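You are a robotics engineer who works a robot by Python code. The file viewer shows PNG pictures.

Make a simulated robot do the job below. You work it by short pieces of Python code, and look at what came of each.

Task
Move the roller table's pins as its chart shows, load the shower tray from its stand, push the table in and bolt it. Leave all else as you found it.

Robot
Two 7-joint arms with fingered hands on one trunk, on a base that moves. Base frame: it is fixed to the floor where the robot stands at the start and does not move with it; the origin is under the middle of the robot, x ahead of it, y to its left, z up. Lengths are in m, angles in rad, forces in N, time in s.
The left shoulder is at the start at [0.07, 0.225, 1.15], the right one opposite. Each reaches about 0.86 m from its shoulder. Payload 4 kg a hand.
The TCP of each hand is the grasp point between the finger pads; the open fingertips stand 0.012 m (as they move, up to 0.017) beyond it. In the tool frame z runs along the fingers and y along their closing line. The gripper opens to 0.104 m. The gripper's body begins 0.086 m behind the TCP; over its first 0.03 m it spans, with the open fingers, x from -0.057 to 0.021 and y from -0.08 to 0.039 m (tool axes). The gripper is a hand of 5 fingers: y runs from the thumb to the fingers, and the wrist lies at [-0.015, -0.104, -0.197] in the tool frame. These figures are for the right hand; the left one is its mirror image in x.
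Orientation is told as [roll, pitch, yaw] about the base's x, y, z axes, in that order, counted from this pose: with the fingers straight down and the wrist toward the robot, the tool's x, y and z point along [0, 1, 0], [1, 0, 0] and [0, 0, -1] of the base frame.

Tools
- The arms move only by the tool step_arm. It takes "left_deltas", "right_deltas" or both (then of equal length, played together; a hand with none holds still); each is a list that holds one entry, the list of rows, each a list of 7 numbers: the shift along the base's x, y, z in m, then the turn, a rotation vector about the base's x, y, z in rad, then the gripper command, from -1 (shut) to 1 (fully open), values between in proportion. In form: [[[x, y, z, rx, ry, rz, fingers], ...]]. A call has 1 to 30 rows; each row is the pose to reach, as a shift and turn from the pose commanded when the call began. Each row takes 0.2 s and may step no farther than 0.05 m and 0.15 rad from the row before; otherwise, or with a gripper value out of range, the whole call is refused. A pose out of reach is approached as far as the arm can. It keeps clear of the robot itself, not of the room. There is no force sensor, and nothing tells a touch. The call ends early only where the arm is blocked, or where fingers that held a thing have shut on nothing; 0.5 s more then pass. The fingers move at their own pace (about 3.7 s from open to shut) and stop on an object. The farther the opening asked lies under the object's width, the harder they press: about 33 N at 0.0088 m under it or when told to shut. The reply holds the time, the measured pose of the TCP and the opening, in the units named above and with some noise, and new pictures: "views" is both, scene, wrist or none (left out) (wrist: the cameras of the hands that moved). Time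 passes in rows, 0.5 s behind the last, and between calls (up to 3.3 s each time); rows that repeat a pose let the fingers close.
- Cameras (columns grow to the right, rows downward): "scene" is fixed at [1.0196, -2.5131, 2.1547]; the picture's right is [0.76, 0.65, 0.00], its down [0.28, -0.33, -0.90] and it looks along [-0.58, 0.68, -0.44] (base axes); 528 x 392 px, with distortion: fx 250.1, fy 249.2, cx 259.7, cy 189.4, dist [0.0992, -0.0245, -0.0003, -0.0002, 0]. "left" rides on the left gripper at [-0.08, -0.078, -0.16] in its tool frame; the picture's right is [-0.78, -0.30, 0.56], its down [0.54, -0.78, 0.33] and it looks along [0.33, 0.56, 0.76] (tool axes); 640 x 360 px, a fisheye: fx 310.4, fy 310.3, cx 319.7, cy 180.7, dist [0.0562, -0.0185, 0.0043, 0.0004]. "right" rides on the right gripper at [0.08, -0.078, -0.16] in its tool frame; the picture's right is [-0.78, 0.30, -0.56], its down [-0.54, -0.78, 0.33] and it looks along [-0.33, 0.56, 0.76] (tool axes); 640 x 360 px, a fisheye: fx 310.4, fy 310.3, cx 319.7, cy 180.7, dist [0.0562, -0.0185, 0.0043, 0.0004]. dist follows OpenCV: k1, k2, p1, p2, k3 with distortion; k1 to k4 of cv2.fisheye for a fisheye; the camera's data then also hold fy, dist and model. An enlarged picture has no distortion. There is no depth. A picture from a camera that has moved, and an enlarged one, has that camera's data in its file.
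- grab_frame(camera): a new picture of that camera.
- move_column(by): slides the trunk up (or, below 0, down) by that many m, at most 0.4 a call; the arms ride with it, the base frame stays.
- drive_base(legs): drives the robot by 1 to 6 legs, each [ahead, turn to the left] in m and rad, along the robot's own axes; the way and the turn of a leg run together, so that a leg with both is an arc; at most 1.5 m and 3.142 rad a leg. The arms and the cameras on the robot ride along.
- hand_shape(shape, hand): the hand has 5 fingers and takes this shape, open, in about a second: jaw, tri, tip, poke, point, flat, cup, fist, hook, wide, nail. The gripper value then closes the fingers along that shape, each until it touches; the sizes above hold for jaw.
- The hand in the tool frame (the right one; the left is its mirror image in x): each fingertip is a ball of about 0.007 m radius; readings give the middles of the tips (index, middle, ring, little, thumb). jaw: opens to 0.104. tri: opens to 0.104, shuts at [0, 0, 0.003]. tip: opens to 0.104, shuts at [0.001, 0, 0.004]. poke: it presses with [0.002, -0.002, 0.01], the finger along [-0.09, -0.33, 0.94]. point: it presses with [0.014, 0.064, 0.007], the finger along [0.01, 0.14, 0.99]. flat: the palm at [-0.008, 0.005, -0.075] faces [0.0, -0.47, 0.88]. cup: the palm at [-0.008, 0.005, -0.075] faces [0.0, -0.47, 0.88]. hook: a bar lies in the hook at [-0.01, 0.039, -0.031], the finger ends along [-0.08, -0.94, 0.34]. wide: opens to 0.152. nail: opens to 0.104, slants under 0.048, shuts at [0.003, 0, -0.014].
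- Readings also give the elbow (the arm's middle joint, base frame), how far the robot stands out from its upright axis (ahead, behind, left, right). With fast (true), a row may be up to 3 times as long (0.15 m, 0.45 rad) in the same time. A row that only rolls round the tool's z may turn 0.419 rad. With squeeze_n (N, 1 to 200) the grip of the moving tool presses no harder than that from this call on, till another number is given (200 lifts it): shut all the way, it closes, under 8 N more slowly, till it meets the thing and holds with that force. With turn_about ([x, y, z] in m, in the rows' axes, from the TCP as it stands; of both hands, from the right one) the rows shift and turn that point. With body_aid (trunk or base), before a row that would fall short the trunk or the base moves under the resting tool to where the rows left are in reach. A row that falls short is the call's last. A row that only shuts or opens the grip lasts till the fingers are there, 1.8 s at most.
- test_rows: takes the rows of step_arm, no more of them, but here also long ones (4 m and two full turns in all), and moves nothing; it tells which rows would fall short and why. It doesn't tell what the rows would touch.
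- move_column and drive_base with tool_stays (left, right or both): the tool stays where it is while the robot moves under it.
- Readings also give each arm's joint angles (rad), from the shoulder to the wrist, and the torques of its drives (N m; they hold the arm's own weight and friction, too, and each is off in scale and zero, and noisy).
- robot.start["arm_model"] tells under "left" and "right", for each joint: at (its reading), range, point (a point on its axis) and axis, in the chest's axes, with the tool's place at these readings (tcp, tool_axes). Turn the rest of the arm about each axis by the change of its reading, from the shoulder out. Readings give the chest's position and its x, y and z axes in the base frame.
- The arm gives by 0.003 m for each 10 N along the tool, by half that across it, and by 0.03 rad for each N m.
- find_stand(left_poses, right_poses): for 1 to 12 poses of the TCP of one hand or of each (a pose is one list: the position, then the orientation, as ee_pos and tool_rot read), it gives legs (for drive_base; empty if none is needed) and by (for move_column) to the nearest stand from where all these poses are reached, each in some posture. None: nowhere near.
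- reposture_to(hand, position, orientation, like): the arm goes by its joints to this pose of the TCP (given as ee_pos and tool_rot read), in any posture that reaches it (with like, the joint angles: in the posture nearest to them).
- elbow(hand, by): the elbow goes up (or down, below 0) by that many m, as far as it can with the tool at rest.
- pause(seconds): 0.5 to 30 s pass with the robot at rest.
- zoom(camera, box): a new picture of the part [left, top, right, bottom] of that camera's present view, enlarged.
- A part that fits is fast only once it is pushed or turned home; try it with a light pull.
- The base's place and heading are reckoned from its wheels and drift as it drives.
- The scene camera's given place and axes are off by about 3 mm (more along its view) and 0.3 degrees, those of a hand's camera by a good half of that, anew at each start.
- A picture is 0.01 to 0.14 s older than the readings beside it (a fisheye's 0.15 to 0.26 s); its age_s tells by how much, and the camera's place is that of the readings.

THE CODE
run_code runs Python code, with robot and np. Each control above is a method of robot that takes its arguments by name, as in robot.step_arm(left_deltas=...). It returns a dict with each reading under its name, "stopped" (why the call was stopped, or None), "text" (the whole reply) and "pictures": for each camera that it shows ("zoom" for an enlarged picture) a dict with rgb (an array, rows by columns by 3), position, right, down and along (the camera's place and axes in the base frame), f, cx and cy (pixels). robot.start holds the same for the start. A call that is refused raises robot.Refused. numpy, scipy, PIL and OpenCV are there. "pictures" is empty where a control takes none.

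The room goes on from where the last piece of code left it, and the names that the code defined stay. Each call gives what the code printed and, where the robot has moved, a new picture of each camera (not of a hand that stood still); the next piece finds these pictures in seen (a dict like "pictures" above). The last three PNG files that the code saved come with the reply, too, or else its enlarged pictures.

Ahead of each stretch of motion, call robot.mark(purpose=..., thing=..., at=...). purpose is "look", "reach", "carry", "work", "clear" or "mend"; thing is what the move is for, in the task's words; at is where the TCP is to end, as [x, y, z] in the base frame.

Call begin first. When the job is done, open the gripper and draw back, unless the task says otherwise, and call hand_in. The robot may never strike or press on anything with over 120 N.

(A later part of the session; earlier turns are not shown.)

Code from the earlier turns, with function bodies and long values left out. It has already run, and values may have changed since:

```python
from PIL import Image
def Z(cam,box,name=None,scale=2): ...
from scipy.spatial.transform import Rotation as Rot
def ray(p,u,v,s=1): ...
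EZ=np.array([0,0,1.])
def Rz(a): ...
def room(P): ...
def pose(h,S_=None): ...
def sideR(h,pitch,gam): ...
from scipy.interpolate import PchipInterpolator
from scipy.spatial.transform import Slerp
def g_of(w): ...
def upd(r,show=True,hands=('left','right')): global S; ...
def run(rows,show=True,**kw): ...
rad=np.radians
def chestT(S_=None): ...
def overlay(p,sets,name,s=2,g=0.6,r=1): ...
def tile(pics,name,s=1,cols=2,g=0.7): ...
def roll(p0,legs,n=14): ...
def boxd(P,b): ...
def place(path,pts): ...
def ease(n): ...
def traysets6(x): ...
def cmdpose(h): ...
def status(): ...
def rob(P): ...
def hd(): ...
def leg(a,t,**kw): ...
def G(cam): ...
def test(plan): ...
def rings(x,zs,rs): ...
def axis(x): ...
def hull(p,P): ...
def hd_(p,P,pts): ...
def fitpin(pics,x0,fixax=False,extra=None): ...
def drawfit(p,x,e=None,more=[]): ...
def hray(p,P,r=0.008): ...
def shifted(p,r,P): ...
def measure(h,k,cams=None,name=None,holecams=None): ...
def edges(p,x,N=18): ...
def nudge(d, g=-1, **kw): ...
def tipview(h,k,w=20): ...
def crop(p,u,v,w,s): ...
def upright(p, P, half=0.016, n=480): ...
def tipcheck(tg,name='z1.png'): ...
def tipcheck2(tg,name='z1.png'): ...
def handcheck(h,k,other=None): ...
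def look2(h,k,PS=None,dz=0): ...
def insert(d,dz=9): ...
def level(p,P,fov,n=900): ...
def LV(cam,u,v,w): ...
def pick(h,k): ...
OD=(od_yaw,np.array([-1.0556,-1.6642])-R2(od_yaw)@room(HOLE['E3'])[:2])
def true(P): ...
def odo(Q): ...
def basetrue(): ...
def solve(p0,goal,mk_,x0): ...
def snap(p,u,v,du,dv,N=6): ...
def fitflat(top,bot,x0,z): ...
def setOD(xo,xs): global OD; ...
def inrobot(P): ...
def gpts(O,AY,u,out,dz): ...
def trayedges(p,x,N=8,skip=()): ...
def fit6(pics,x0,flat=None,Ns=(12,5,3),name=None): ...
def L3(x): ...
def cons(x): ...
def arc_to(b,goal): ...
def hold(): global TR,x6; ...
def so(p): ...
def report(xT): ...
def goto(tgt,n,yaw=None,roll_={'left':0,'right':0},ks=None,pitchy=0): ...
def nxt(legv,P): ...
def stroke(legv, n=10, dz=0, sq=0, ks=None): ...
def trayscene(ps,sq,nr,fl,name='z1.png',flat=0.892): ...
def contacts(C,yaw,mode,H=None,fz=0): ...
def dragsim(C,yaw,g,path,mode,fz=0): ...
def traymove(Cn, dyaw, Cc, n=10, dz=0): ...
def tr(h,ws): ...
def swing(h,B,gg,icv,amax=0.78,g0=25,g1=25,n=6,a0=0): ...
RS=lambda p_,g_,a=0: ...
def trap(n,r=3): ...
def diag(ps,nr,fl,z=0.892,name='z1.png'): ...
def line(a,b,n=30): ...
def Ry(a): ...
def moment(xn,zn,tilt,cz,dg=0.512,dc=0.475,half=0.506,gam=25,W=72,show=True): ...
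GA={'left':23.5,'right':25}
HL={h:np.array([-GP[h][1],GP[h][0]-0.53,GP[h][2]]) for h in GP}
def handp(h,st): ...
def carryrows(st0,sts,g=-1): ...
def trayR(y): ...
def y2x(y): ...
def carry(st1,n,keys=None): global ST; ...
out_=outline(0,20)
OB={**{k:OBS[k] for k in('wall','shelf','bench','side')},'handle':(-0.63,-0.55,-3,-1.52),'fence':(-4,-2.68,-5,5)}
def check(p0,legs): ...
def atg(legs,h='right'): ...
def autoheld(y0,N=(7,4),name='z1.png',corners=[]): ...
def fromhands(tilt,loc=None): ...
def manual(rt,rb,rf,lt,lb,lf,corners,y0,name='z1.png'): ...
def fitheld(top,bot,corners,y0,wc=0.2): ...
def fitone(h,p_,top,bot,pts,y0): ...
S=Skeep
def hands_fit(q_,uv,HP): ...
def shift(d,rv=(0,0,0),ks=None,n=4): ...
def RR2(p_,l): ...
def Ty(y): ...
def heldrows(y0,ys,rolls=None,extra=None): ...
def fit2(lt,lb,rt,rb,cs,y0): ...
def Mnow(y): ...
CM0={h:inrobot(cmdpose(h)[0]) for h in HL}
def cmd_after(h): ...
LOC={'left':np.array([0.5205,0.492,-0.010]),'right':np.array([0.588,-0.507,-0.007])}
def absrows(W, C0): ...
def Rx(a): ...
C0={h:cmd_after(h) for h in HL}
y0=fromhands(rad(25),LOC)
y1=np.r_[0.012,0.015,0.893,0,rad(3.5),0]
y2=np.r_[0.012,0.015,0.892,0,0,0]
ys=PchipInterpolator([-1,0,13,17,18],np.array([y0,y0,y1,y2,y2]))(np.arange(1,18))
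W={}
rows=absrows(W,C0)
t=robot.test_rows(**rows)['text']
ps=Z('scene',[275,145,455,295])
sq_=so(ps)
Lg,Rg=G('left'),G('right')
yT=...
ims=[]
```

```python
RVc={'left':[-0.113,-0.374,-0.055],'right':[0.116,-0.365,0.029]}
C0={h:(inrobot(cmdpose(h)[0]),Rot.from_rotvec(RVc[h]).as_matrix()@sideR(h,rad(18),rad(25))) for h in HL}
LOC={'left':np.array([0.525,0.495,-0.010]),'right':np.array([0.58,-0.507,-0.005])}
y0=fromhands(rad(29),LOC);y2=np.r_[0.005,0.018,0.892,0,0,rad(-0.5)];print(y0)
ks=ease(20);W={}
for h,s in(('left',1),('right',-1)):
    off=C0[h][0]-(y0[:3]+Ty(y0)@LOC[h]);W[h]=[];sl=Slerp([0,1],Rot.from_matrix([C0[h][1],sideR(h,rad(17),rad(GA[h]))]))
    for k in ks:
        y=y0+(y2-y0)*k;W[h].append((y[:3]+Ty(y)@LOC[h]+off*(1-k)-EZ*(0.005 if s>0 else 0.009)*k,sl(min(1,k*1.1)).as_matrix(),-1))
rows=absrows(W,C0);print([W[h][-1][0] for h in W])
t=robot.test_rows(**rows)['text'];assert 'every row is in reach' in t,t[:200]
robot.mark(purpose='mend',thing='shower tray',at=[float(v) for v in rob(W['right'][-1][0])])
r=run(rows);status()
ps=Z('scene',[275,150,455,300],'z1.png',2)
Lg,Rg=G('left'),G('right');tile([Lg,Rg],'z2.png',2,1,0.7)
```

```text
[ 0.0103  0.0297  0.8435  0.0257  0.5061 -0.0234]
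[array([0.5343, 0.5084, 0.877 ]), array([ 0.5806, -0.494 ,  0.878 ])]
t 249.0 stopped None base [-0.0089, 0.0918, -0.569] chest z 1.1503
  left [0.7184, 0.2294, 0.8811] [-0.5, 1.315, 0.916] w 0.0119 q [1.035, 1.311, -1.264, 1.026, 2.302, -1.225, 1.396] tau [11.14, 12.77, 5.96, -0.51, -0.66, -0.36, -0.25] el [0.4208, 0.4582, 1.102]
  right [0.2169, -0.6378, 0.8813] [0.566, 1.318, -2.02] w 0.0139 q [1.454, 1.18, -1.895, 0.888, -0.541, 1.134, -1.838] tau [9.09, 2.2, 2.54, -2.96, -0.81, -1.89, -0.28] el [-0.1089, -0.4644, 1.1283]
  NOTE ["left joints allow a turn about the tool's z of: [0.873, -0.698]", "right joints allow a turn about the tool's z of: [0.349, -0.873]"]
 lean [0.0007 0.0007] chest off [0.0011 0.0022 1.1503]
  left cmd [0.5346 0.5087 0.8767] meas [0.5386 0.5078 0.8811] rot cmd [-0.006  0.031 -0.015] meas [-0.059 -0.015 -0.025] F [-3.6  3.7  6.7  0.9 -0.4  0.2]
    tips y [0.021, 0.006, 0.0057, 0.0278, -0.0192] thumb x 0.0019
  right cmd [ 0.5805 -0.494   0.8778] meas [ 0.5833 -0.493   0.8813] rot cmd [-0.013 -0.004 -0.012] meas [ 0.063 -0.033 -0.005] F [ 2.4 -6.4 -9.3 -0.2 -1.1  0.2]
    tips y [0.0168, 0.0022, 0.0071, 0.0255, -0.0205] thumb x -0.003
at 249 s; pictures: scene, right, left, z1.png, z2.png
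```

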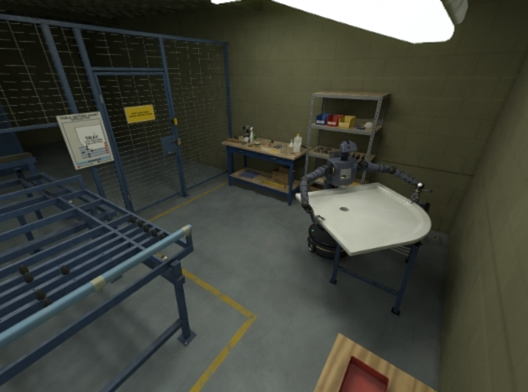

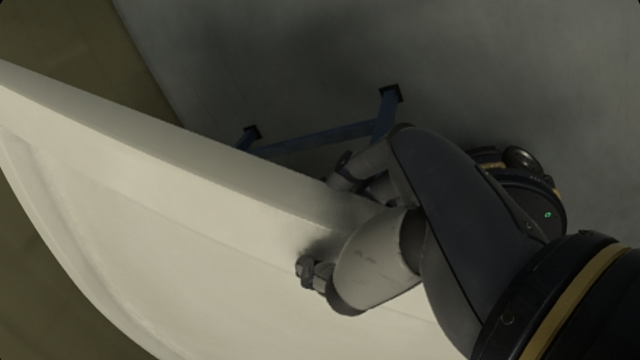

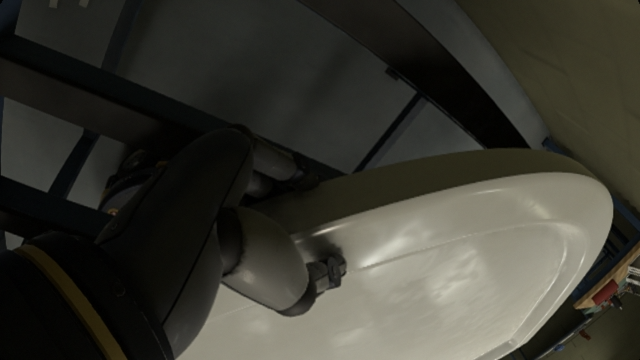

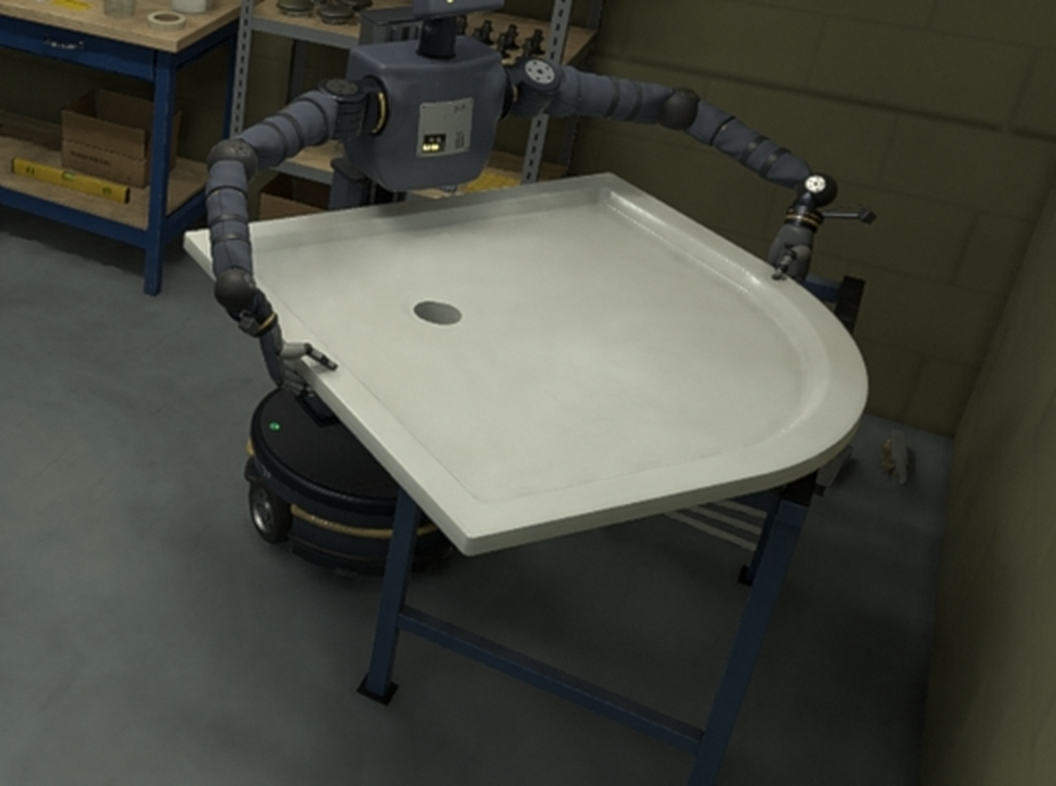

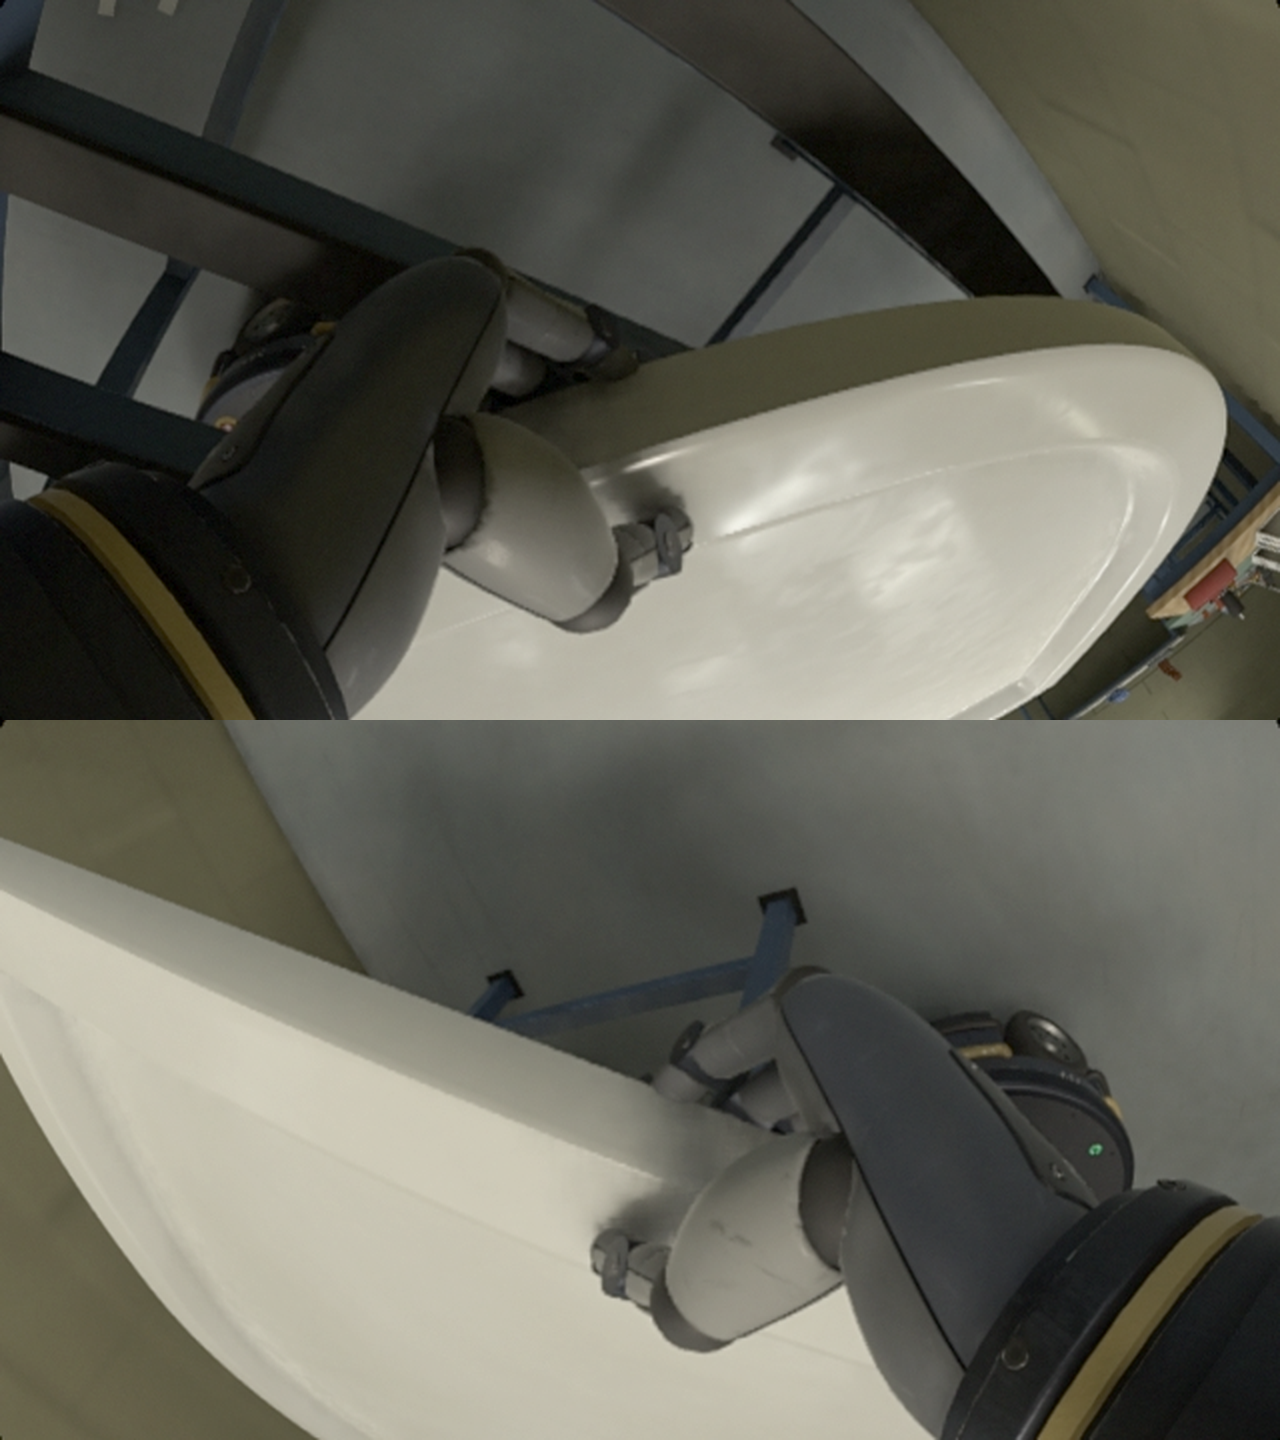

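```python
xs=diag(ps,(468,538),(611,172),name='tmp.jpg');sq_=so(ps)
yT=fit2([(700,435),(900,380),(1110,344),(1226,410),(1140,590)],[(680,351),(850,314),(1010,296)],[(100,938),(400,1070),(660,1176),(60,1162),(170,1305),(300,1424)],[(30,850),(300,950),(600,1063)],[('nr',RR2(Lg,[(1042,695)])[0]),('sq',ray(sq_,183/2,232/2)),('nr',ray(sq_,468/2,538/2)),('fl',ray(sq_,611/2,172/2))],fromhands(0,LOC))
print('scene',inrobot(odo(room(xs[:3]+Rz(xs[5])@[.53,0,0]))),np.degrees(xs[5]-OD[0]-np.pi/2-hd()))
from scipy.optimize import minimize
FP=np.c_[-0.028-out_[:,1]*np.cos(rad(14)),out_[:,0]-0.515];ARM=np.array([[0.06,0.57],[0.36,0.66],[0.46,0.69],[0.06,-0.56],[0.36,-0.64],[0.46,-0.67]])
GOAL=np.array([-1.60,-1.555,-np.pi/2])
def clear(p0,lg):
    path=roll(p0,lg,12);F_,A_=place(path,FP[::3]),place(path,ARM)
    return np.array([min(boxd(F_,OB[k]).min(),boxd(A_,OB[k]).min()-0.05)-m for k,m in(('shelf',.15),('bench',.15),('handle',.2),('fence',.2))])
for n,rm in((3,0.5),(3,0.42),(5,0.36),(5,0.33),(5,0.3)):
    mkl=lambda x:[[0.14*abs(x[0]),x[0]]]+[[rm*abs(t),t] for t in x[1:]]
    s=minimize(lambda x:(x**2).sum(),np.r_[-2.6,[1.3*(-1)**i for i in range(n)]],constraints=[{'type':'eq','fun':lambda x:roll(basetrue(),mkl(x),1)[-1]-GOAL},{'type':'ineq','fun':lambda x:clear(basetrue(),mkl(x))}],method='SLSQP',options={'maxiter':60})
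    print(n,rm,s.success,np.degrees(s.x).round(0),clear(basetrue(),mkl(s.x)).round(2),roll(basetrue(),mkl(s.x),1).round(2).tolist())
moment(-0.028,1.03,14,1.235,0.506);moment(-0.028,1.03,17,1.235,0.506);moment(0.0,0.892,0,1.235,0.506)
```

```text
diag 1.4523895054147833 COM [ 0.3938 -0.263 ] yaw 51.96011271063026
near edge [0.0243 0.0128 0.8925] roll,tilt,yaw [ 0.  -0.  -0.3] res [1.0, 0.7, -0.3, 0.0, 0.0, 0.7, 0.0, -0.0, 0.0, 1.7, 1.3, -0.2, -0.1, -0.5, 1.0, 0.1, -0.5, -0.2, 0.3, -3.2, -0.4, 0.0, 0.4, -0.5, -0.5, -0.4, -0.2, -0.3, -0.7]
  left tcp in tray [ 1.0276 -0.5117 -0.0116]
  right tcp in tray [ 0.0271 -0.5616 -0.0107]
scene [0.029  0.0131 0.892 ] -0.3298661405495986
3 0.5 False [-173.  101.  -60.   61.] [ 0.02 -0.09 -0.09 -0.04] [[0.01, 0.06, -0.66], [-0.15, -0.17, -3.67], [-0.87, -0.44, -1.9], [-1.25, -0.77, -2.95], [-1.63, -1.11, -1.88]]
3 0.42 False [-173.  102.  -62.   61.] [ 0.02 -0.09 -0.09  0.15] [[0.01, 0.06, -0.66], [-0.15, -0.17, -3.67], [-0.76, -0.4, -1.89], [-1.09, -0.68, -2.98], [-1.42, -0.96, -1.91]]
5 0.36 False [-29. -63. -98. 150. -79.  65.] [ 0.1  -0.04 -0.21  0.  ] [[0.01, 0.06, -0.66], [0.05, 0.0, -1.16], [-0.0, -0.37, -2.26], [-0.55, -0.38, -3.97], [-1.16, -0.71, -1.34], [-1.36, -1.12, -2.71], [-1.57, -1.45, -1.57]]
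5 0.33 False [-170.   99. -102.  154.  -66.   32.] [ 0.05 -0.04 -0.13 -0.02] [[0.01, 0.06, -0.66], [-0.14, -0.18, -3.62], [-0.61, -0.36, -1.89], [-1.09, -0.54, -3.68], [-1.54, -1.01, -0.99], [-1.53, -1.37, -2.14], [-1.59, -1.54, -1.57]]
5 0.3 False [-159.   93. -129.  183.  -82.   42.] [ 0.1   0.02 -0.14 -0.02] [[0.01, 0.06, -0.66], [-0.12, -0.19, -3.43], [-0.5, -0.4, -1.81], [-1.03, -0.51, -4.07], [-1.5, -0.89, -0.87], [-1.5, -1.28, -2.3], [-1.58, -1.48, -1.57]]
(-0.028, 1.03, 14, 1.235) M 38.6 tcp [ 0.465 -0.506 -0.092] [([1.15, 1.75, -1.14, 1.52, 2.35, -1.17, 1.52], np.float64(0.0), np.float64(3.2), [0.04, 0.55, 0.02]), ([1.31, 1.74, -1.26, 1.52, -0.83, 1.19, -1.6], np.float64(0.0), np.float64(3.3), [0.04, -0.55, 0.02])]
(-0.028, 1.03, 17, 1.235) M 37.2 tcp [ 0.459 -0.506 -0.067] [([1.17, 1.79, -1.11, 1.55, 2.38, -1.17, 1.51], np.float64(0.0), np.float64(2.7), [0.02, 0.55, 0.03]), ([1.32, 1.78, -1.22, 1.55, -0.81, 1.2, -1.6], np.float64(0.0), np.float64(2.7), [0.02, -0.55, 0.02])]
(0.0, 0.892, 0, 1.235) M 50.6 tcp [ 0.506 -0.506 -0.353] [([0.92, 1.32, -1.4, 1.07, 2.42, -1.01, 1.27], np.float64(0.0), np.float64(8.1), [0.15, 0.54, -0.06]), ([1.06, 1.33, -1.61, 1.07, -0.65, 0.99, -1.91], np.float64(0.0), np.float64(8.3), [0.16, -0.54, -0.05])]
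at 249 s; pictures: none, as the robot has not moved
```

```python
def clear(p0,lg):
    path=roll(p0,lg,10);F_,A_=place(path,FP[::3]),place(path,ARM);N_=place(path,np.array([[-.03,.545],[.2,.545],[.45,.62]]))
    return np.array([min(boxd(F_,OB[k]).min(),boxd(A_,OB[k]).min()-0.05)-m for k,m in(('shelf',.15),('bench',.18),('fence',.2))]+[boxd(N_,OB['handle']).min()-.2,boxd(F_,OB['handle']).min()-0.05])
ROUTES={}
for n,rm in((5,0.45),(5,0.42),(5,0.39),(7,0.36),(7,0.33),(7,0.3)):
    mkl=lambda x:[[0.14*abs(x[0]),x[0]]]+[[rm*abs(t),t] for t in x[1:]]
    x0=np.radians([-150,70,-50,75,-40,45] if n==5 else [-145,50,-40,60,-40,55,-25,35])
    s=minimize(lambda x:(x[1:]**2).sum()+0.2*x[0]**2,x0,constraints=[{'type':'eq','fun':lambda x:roll(basetrue(),mkl(x),1)[-1]-GOAL},{'type':'ineq','fun':lambda x:clear(basetrue(),mkl(x))}],method='SLSQP',options={'maxiter':80})
    ROUTES[n,rm]=mkl(s.x);print(n,rm,s.success,np.degrees(s.x).round(0),clear(basetrue(),mkl(s.x)).round(2),(roll(basetrue(),mkl(s.x),1)*[1,1,57.3]).round(2).tolist())
```

```text
5 0.45 True [-153.   73.  -56.   71.  -33.   46.] [ 0.13  0.05  0.   -0.    0.16] [[0.01, 0.06, -37.71], [-0.11, -0.19, -191.09], [-0.59, -0.42, -117.92], [-0.94, -0.66, -174.11], [-1.34, -1.01, -102.77], [-1.46, -1.23, -136.1], [-1.6, -1.55, -90.01]]
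5 0.42 False [  54840. -191847.  335339. -530789.  227082.  105325.] [-0.43 -0.16 -0.17 -0.2  -0.09] [[0.01, 0.06, -37.71], [0.23, 0.15, 54806.3], [0.27, -0.08, -137055.0], [-0.5, -0.44, 198309.13], [-1.11, -0.96, -332518.55], [-0.96, -1.47, -105420.32], [-1.77, -1.32, -88.03]]
5 0.39 False [ 9446139. -8454425. -7412097.  1643265.  2340311.  2436754.] [-0.49 -0.09  1.44  0.51  0.04] [[0.01, 0.06, -37.71], [0.21, 0.1, 9446797.2], [0.88, -0.3, 991749.27], [0.55, -0.47, -6420893.43], [0.83, -1.14, -4777506.92], [0.52, -1.25, -2437023.59], [0.16, -0.86, -90.01]]
7 0.36 True [-145.   53.  -54.   63.  -42.   71.  -36.   36.] [ 0.19  0.14  0.   -0.    0.2 ] [[0.01, 0.06, -37.71], [-0.09, -0.19, -182.56], [-0.38, -0.32, -129.3], [-0.68, -0.46, -183.51], [-1.02, -0.63, -120.11], [-1.21, -0.8, -161.89], [-1.46, -1.13, -90.48], [-1.53, -1.34, -126.0], [-1.6, -1.55, -90.01]]
7 0.33 False [  12.    0. -198.   92.  -63.  130.  -57.   32.] [ 0.22  0.06  0.   -0.    0.15] [[0.01, 0.06, -37.71], [0.03, 0.04, -25.66], [0.03, 0.04, -25.66], [-0.34, -0.49, -223.88], [-0.82, -0.51, -131.71], [-1.15, -0.61, -194.92], [-1.53, -1.07, -65.08], [-1.55, -1.38, -121.8], [-1.6, -1.55, -90.01]]
7 0.3 True [-158.   74.  -70.   85.  -54.   77.  -41.   34.] [ 0.11 -0.    0.   -0.    0.17] [[0.01, 0.06, -37.71], [-0.12, -0.19, -195.89], [-0.46, -0.32, -121.48], [-0.77, -0.46, -191.43], [-1.12, -0.67, -106.17], [-1.3, -0.87, -160.01], [-1.5, -1.18, -83.05], [-1.55, -1.39, -123.95], [-1.6, -1.55, -90.01]]
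at 249 s; pictures: none, as the robot has not moved
```

```python
f_=Rz(hd())@[1,0,0];g55=g_of(0.056)
def row(d,g,rv=(0,0,0)): return [*map(float,d),*map(float,rv),float(g)]
base=[row(EZ*0.009,-1),row(EZ*0.017,-1)]+[row(EZ*0.017-f_*0.047*k,-1) for k in ease(4)]+[row(-f_*0.047,-1)]
endL=row(-f_*0.047-EZ*0.001,-1)
rR=base+[row(-f_*0.047,g55)]+[row(-f_*(0.047+0.055*k)-EZ*0.004*k,g55) for k in ease(4)]+[row(-f_*0.102-EZ*0.004,-1)]*3
rows=dict(left_deltas=[base+[base[-1]]*(len(rR)-len(base))],right_deltas=[rR])
t=robot.test_rows(**rows)['text'];assert 'every row is in reach' in t,t[:200]
robot.mark(purpose='mend',thing='shower tray',at=[float(v) for v in pose('right')[0]+rR[-1][:3]])
r=run(rows);status()
ps=Z('scene',[275,150,455,300],'z1.png',2)
Lg,Rg=G('left'),G('right');tile([Lg,Rg],'z2.png',2,1,0.7)
```

```text
t 256.0 stopped None base [-0.0089, 0.0918, -0.569] chest z 1.1492
  left [0.6811, 0.2523, 0.8802] [-0.48, 1.31, 0.943] w 0.0118 q [0.955, 1.468, -1.283, 1.23, 2.374, -1.134, 1.386] tau [8.93, 16.85, 7.21, -1.44, -0.53, -0.8, -0.48] el [0.3858, 0.4955, 1.124]
  right [0.1284, -0.5815, 0.8722] [0.527, 1.293, -2.052] w 0.0095 q [1.484, 1.532, -1.904, 1.339, -0.695, 1.023, -1.785] tau [4.88, 5.62, 3.8, -2.3, -0.29, -0.11, -0.1] el [-0.2233, -0.4254, 1.1387]
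  NOTE ["left joints allow a turn about the tool's z of: [0.698, -0.873]", "right joints allow a turn about the tool's z of: [1.047, -0.873]"]
 lean [0.0028 0.0004] chest off [0.0038 0.0029 1.1492]
  left cmd [0.488  0.5088 0.8768] meas [0.4948 0.507  0.8802] rot cmd [-0.013  0.016 -0.038] meas [-0.054 -0.011 -0.017] F [-6.1  7.8 10.6  0.8 -0.5  0.1]
    tips y [0.0173, 0.0053, 0.0026, 0.0222, -0.02] thumb x -0.0002
  right cmd [ 0.4783 -0.4936  0.8742] meas [ 0.4784 -0.4932  0.8722] rot cmd [ 0.005 -0.006  0.009] meas [ 0.037 -0.025  0.001] F [-7.5 -0.  -1.6 -0.1 -1.3 -0.4]
    tips y [0.0101, -0.0027, 0.0035, 0.0092, -0.0276] thumb x 0.0008
at 256 s; pictures: scene, right, left, z1.png, z2.png
```

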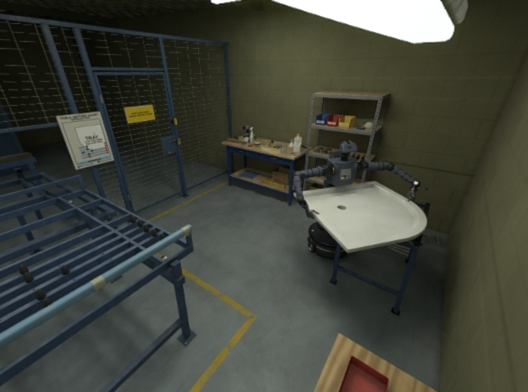

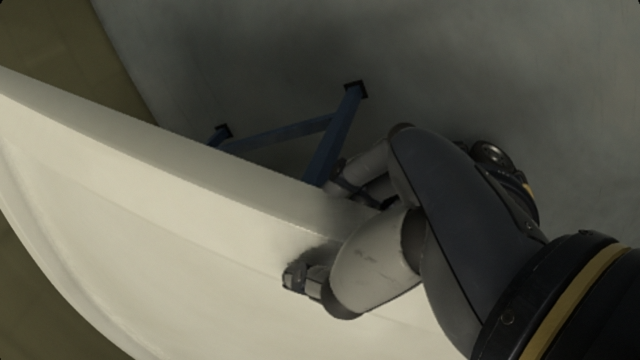

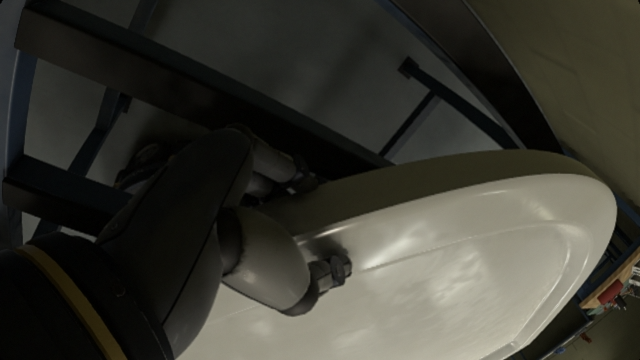

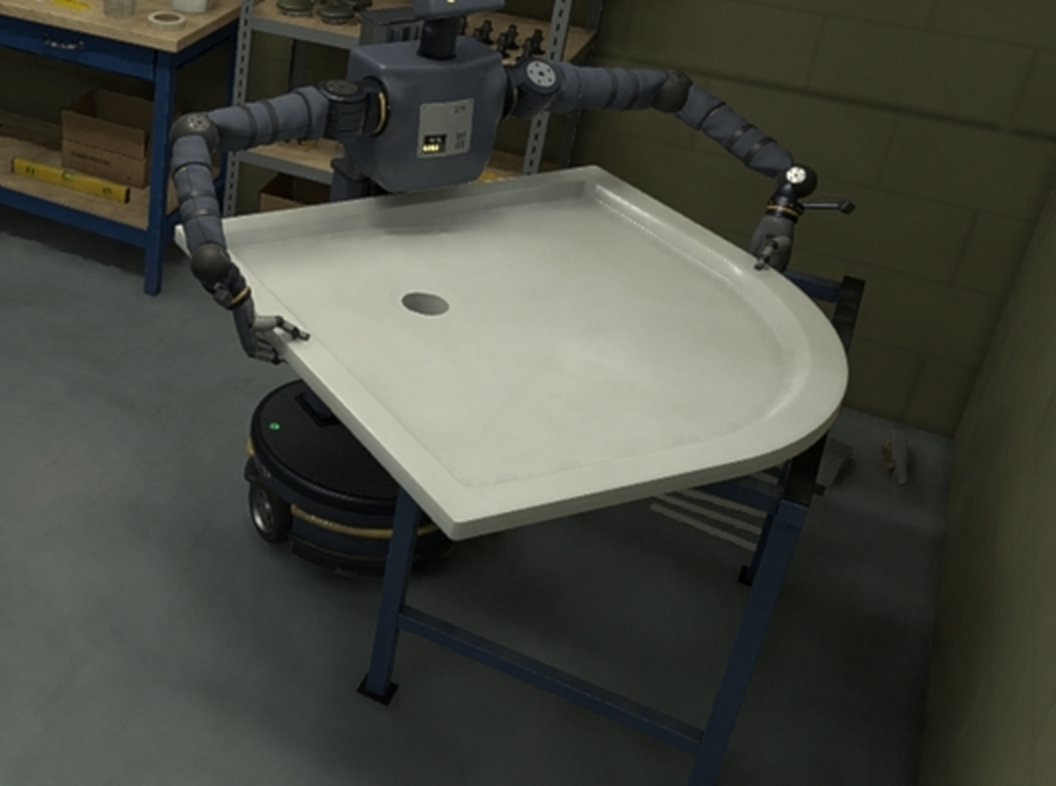

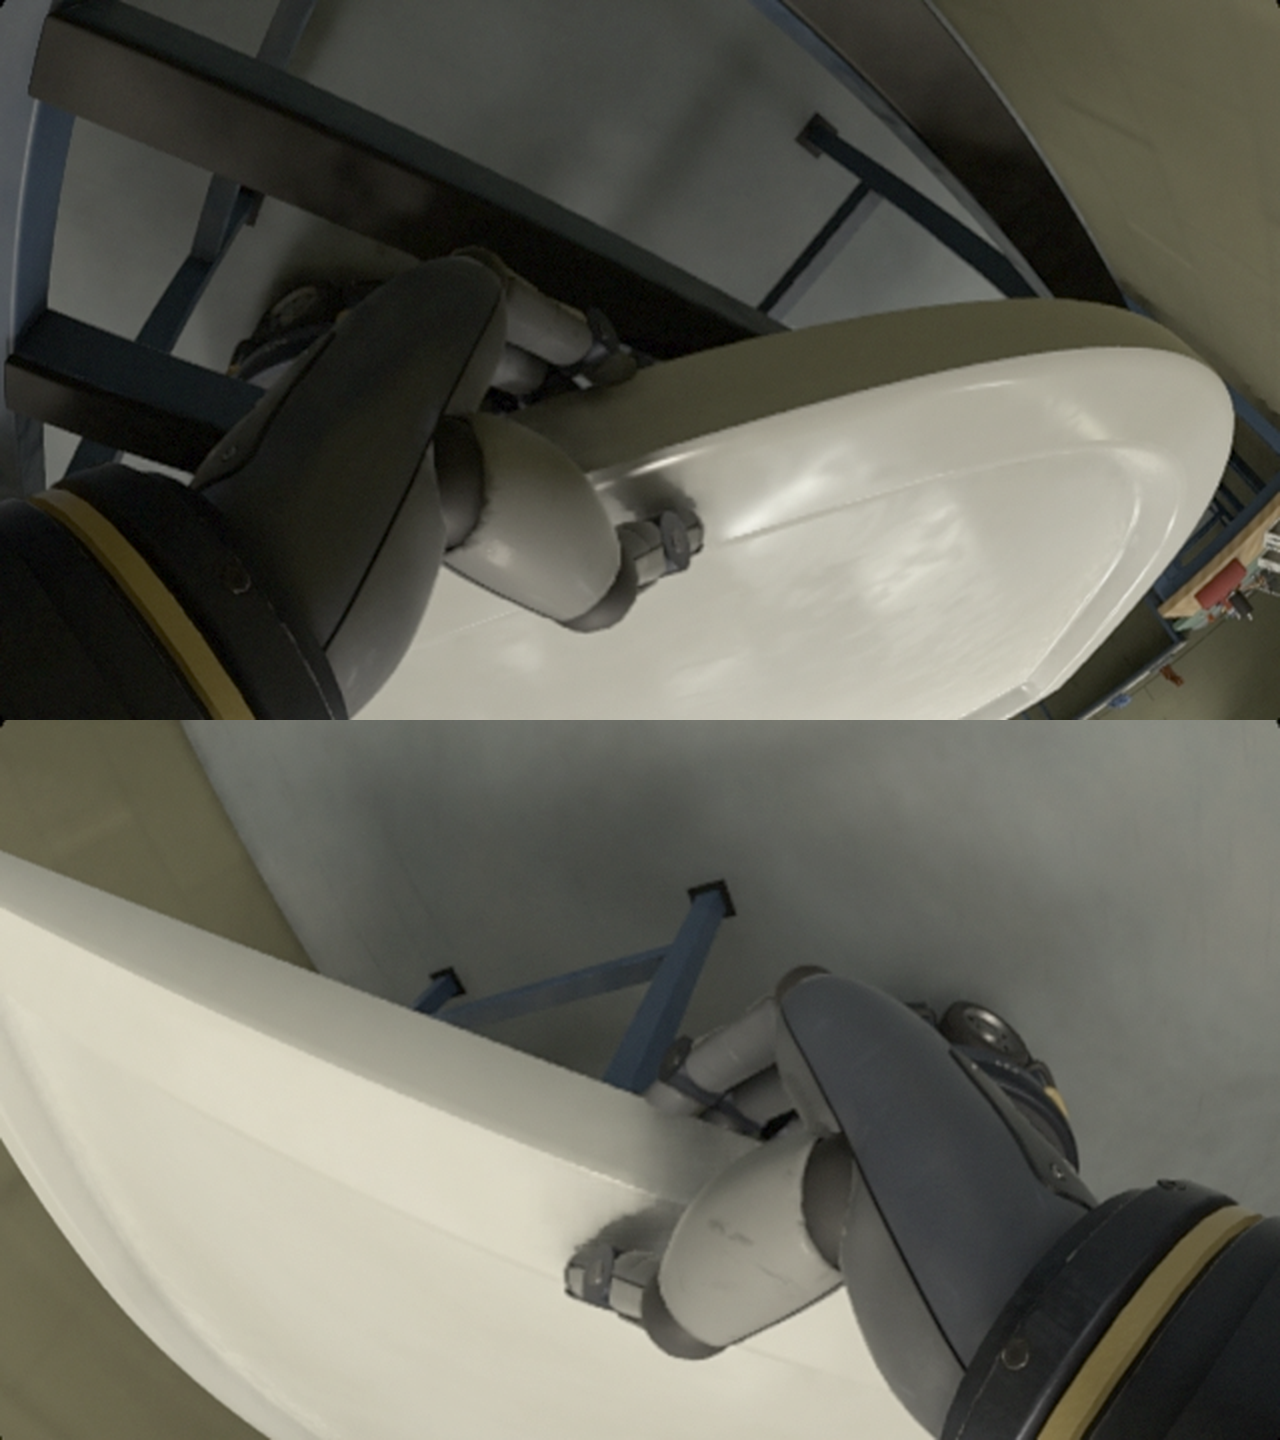

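```python
sq_=so(ps)
yT=fit2([(700,441),(900,385),(1110,347),(1233,415),(1150,590)],[(680,355),(850,318),(1010,298)],[(100,953),(400,1090),(660,1192),(60,1212),(150,1325),(260,1422)],[(30,863),(300,966),(600,1082)],[('nr',RR2(Lg,[(1048,698)])[0]),('sq',ray(sq_,173/2,225/2)),('nr',ray(sq_,455/2,523/2)),('fl',ray(sq_,594/2,165/2))],np.r_[-0.02,0.013,0.892,0,0,0])
LOC={h:Ty(yT).T@(inrobot(pose(h)[0])-yT[:3]) for h in HL};print(LOC)
print(test({h:[(pose(h)[0]-EZ*0.10,pose(h)[1],-1)] for h in HL}))
robot.mark(purpose='carry',thing='shower tray',at=[float(v) for v in pose('right')[0]])
r=upd(robot.move_column(by=0.095,tool_stays='both'));status()
```

```text
near edge [-0.0133  0.0047  0.8926] roll,tilt,yaw [-0.  -0.1  0.2] res [1.0, 0.8, -0.2, -0.5, -0.7, 0.2, 0.1, -0.3, 1.5, 1.5, 1.2, -0.4, -0.2, -0.6, 0.7, 0.1, -0.0, -0.7, 0.4, -2.5, -0.3, 0.1, 0.5, -0.4, -0.4, -0.3, -0.2, -0.1, -0.1]
  left tcp in tray [ 1.0302 -0.5102 -0.0115]
  right tcp in tray [ 0.03   -0.4897 -0.0201]
{'left': array([ 0.5102,  0.5002, -0.0115]), 'right': array([ 0.4897, -0.5   , -0.0201])}
['every row is in reach']
True
t 258.2 stopped None base [-0.0089, 0.0918, -0.569] chest z 1.2412
  left [0.6812, 0.2525, 0.88] [-0.471, 1.31, 0.955] w 0.0113 q [0.852, 1.326, -1.382, 1.049, 2.51, -1.035, 1.18] tau [10.0, 17.11, 6.13, -1.8, -0.33, -0.36, -0.51] el [0.4076, 0.472, 1.1774]
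  right [0.1286, -0.5814, 0.8727] [0.531, 1.296, -2.048] w 0.0095 q [1.325, 1.368, -2.068, 1.164, -0.361, 0.887, -2.101] tau [5.94, 9.0, 2.61, -2.53, -0.27, 0.3, -0.13] el [-0.1774, -0.4467, 1.2113]
 lean [0.0027 0.0002] chest off [0.0039 0.0019 1.2412]
  left cmd [0.4868 0.5089 0.8758] meas [0.4948 0.5072 0.88  ] rot cmd [ 0.019  0.015 -0.012] meas [-0.054 -0.009 -0.014] F [-3.6  5.7 10.   0.6 -0.5 -0.1]
    tips y [0.0178, 0.005, 0.0017, 0.0232, -0.0209] thumb x -0.0001
  right cmd [ 0.4766 -0.4937  0.8747] meas [ 0.4785 -0.493   0.8727] rot cmd [ 0.008 -0.014  0.011] meas [ 0.041 -0.026  0.001] F [-9.1  2.2  2.8 -0.3 -0.8 -0.5]
    tips y [0.0101, -0.0027, 0.0035, 0.01, -0.0265] thumb x 0.0014
at 258 s; pictures: scene
```

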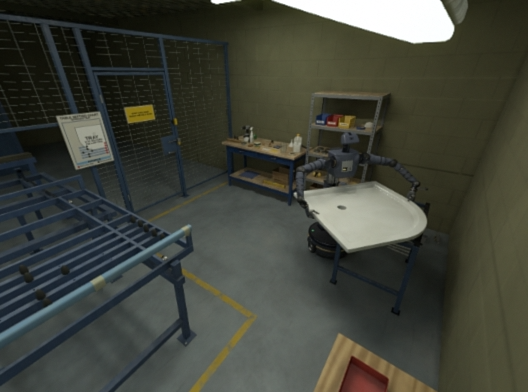

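```python
C0={h:(inrobot(cmdpose(h)[0]),sideR(h,rad(17),rad(GA[h]))) for h in HL}
LOC={'left':np.array([0.510,0.500,-0.010]),'right':np.array([0.490,-0.500,-0.012])}
y0=np.r_[yT[:3],0,0,yT[5]];y1=np.r_[-0.022,0.010,1.025,0,rad(14),0]
ks=np.r_[0,0,ease(15),1];kl=np.r_[0.35,0.7,0.95,np.ones(15)];W={}
for h,s,sag in(('left',1,0.017),('right',-1,0.019)):
    off0=C0[h][0]-(y0[:3]+Ty(y0)@LOC[h]);off1=np.array([-0.011,s*0.002,sag]);W[h]=[]
    for k,l in zip(ks,kl):
        y=y0+(y1-y0)*k;W[h].append((y[:3]+Ty(y)@LOC[h]+off0*(1-l)+off1*l,Ry(-y[4]*0.95)@C0[h][1],-1))
rows=absrows(W,C0);t=robot.test_rows(**rows)['text'];assert 'every row is in reach' in t,t[:200]
robot.mark(purpose='carry',thing='shower tray',at=[float(v) for v in rob(W['right'][-1][0])])
r=run(rows);status();CARRY={h:W[h][-1][:2] for h in HL}
ps=Z('scene',[275,130,455,280],'z1.png',2)
Lg,Rg=G('left'),G('right');tile([Lg,Rg],'z2.png',2,1,0.7)
```

```text
t 262.0 stopped None base [-0.0089, 0.0918, -0.569] chest z 1.2439
  left [0.6629, 0.2655, 1.1371] [-1.138, 1.232, 0.298] w 0.0123 q [1.127, 1.728, -1.155, 1.464, 2.419, -1.222, 1.452] tau [23.77, 20.04, 28.14, -5.57, 7.06, 4.62, 0.21] el [0.3266, 0.5353, 1.2646]
  right [0.1057, -0.5644, 1.1294] [1.273, 1.223, -1.338] w 0.0133 q [1.737, 1.813, -1.682, 1.597, -0.824, 1.201, -1.614] tau [17.13, -2.6, 20.89, -2.74, 6.52, -5.68, 0.09] el [-0.2917, -0.3771, 1.2304]
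  NOTE ["left joints allow a turn about the tool's z of: [1.92, -0.873]", "right joints allow a turn about the tool's z of: [1.222, -1.396]"]
 lean [ 0.0099 -0.0003] chest off [0.0115 0.0015 1.2439]
  left cmd [0.4646 0.5113 1.1556] meas [0.4724 0.5083 1.1371] rot cmd [-0.007 -0.221 -0.038] meas [-0.054 -0.215 -0.036] F [ 3.7  7.7 51.9  0.2 -0.7  0.7]
    tips y [0.0245, 0.0103, 0.009, 0.0261, -0.0146] thumb x -0.0016
  right cmd [ 0.4452 -0.4926  1.1501] meas [ 0.4501 -0.4911  1.1294] rot cmd [ 0.027 -0.242 -0.01 ] meas [ 0.075 -0.256  0.006] F [ 1.7 -8.6 33.1 -0.  -2.2 -0.3]
    tips y [0.023, 0.0046, 0.0068, 0.0241, -0.0155] thumb x 0.0
at 262 s; pictures: scene, right, left, z1.png, z2.png
```

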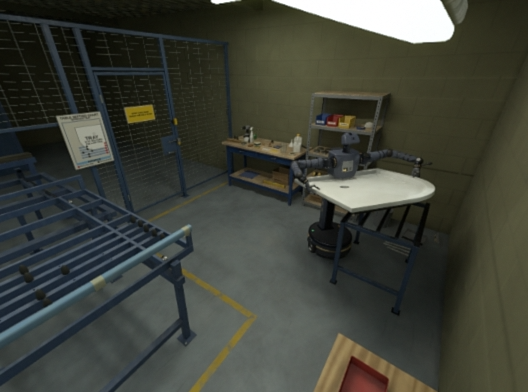

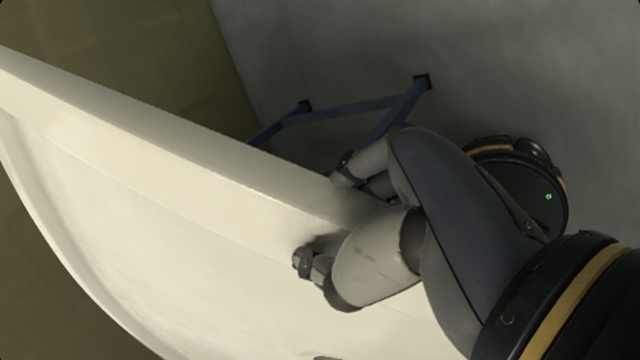

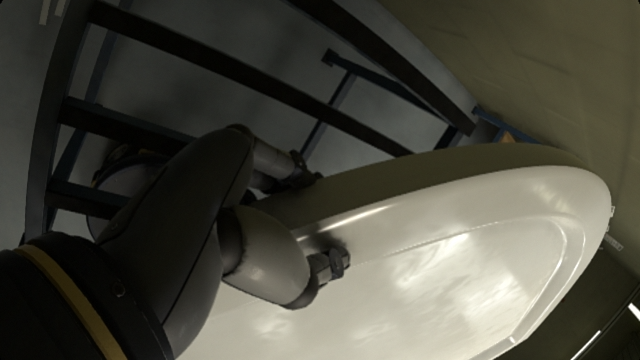

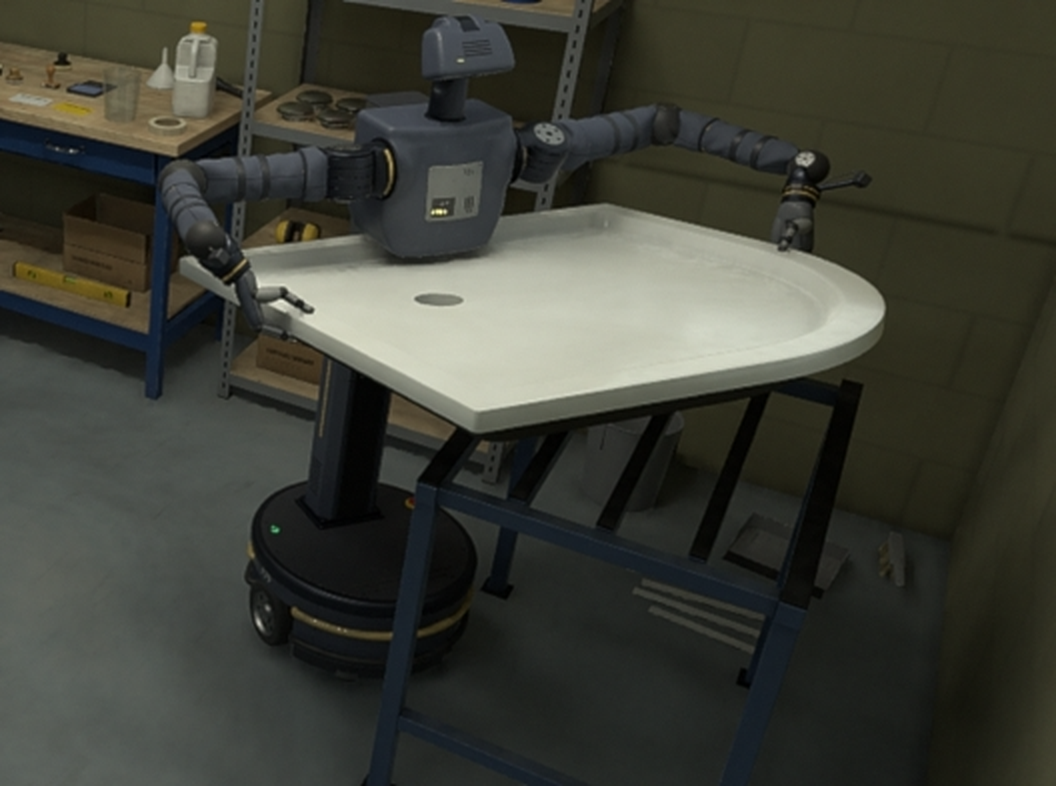

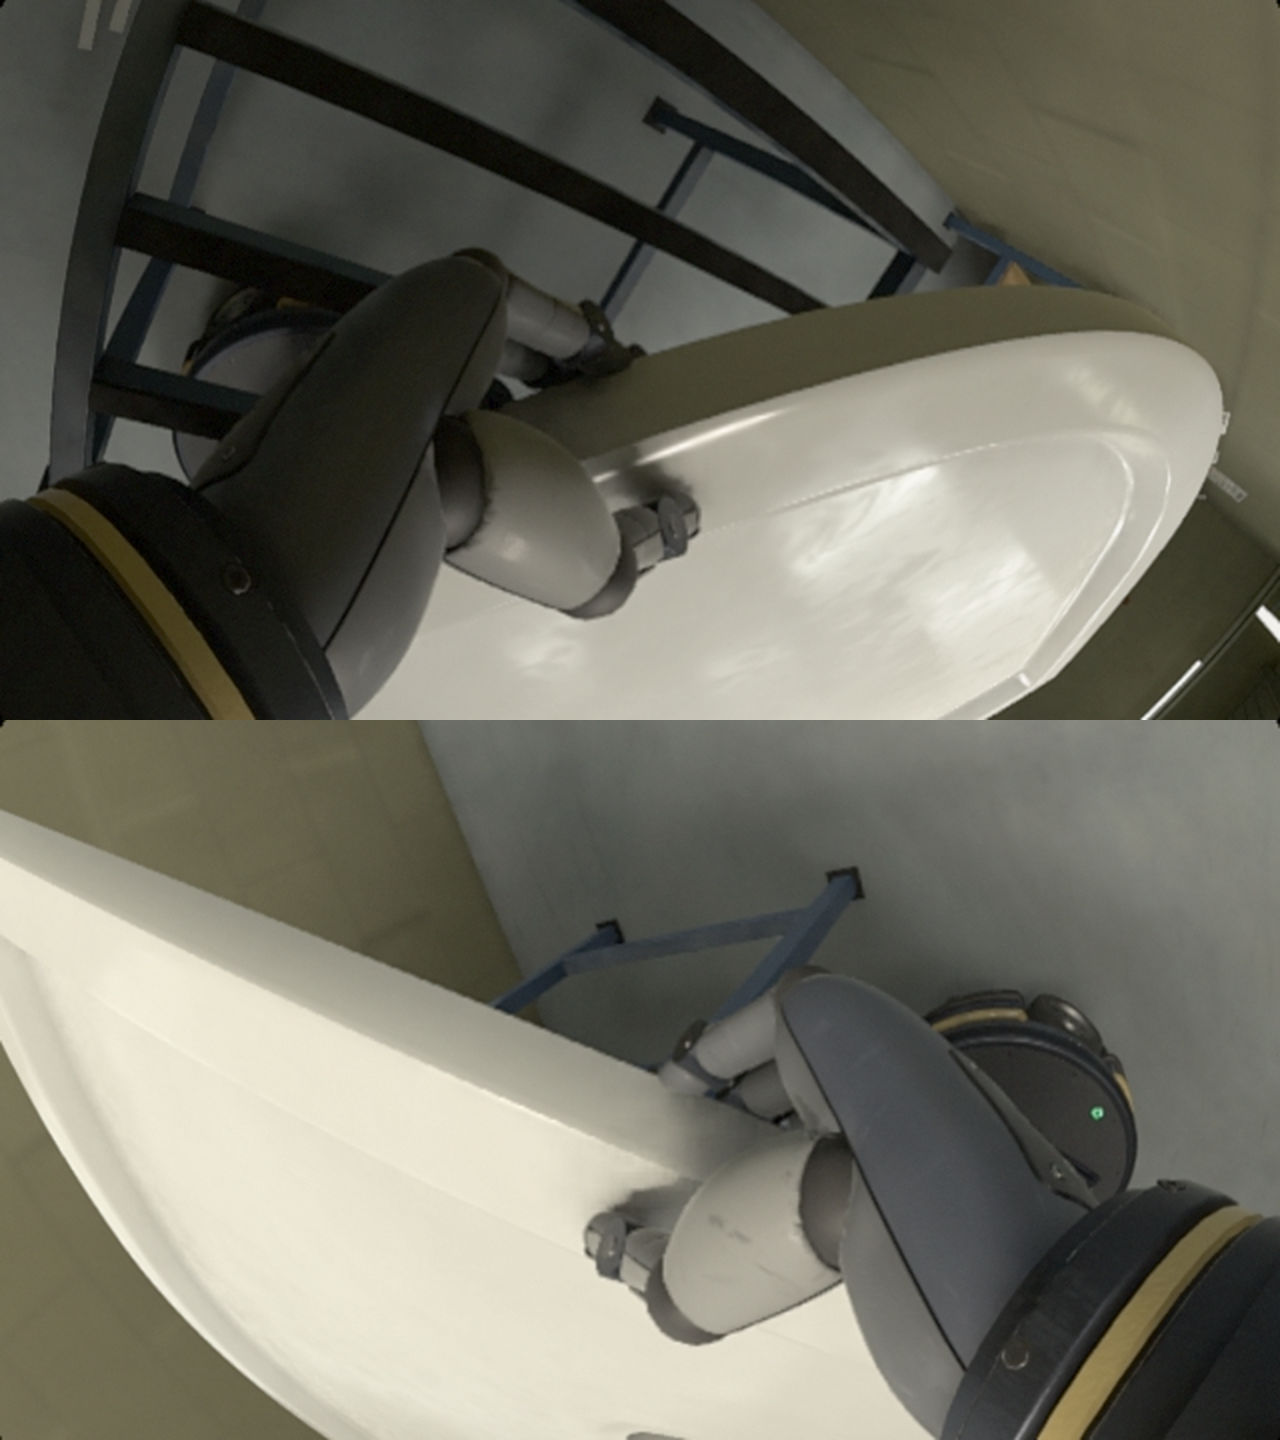

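```python
sq_=so(ps)
yT=fit2([(700,420),(900,361),(1100,332),(1222,405),(1140,575)],[(680,342),(850,305),(1010,285)],[(100,912),(400,1056),(660,1165),(60,1167),(170,1308),(320,1425)],[(30,821),(300,932),(600,1052)],[('nr',RR2(Lg,[(1048,682)])[0]),('sq',ray(sq_,179/2,258/2)),('nr',ray(sq_,476/2,413/2)),('fl',ray(sq_,606/2,203/2))],fromhands(rad(11),LOC))
print('M',Mnow(yT),'chest bottom',S['chest position'][2]-0.155)
pz=Z('scene',[322,160,368,194]);overlay(so(pz),traysets6(y2x(yT))[:2]+[(np.array([rob([x,-.13,1.089]) for x in np.linspace(-.05,.15,11)]),(255,255,0))],'z1.png',2,0.5,2)
```

```text
near edge [-0.0322  0.0126  1.047 ] roll,tilt,yaw [ 0.3 10.9 -0.3] res [0.5, -0.1, 0.0, 0.4, 0.6, 0.4, 0.5, -0.1, -1.4, -0.5, 1.7, -0.1, 0.3, -0.3, -0.1, 0.1, -0.4, 0.2, -0.0, -1.0, -0.1, -0.1, -0.1, -1.0, -0.7, -0.7, -0.2, -0.1, -0.2]
  left tcp in tray [ 1.0282 -0.51   -0.0087]
  right tcp in tray [ 0.0288 -0.4917 -0.0085]
M 38.97286043209665 chest bottom 1.0889
at 262 s; pictures: z1.png
```

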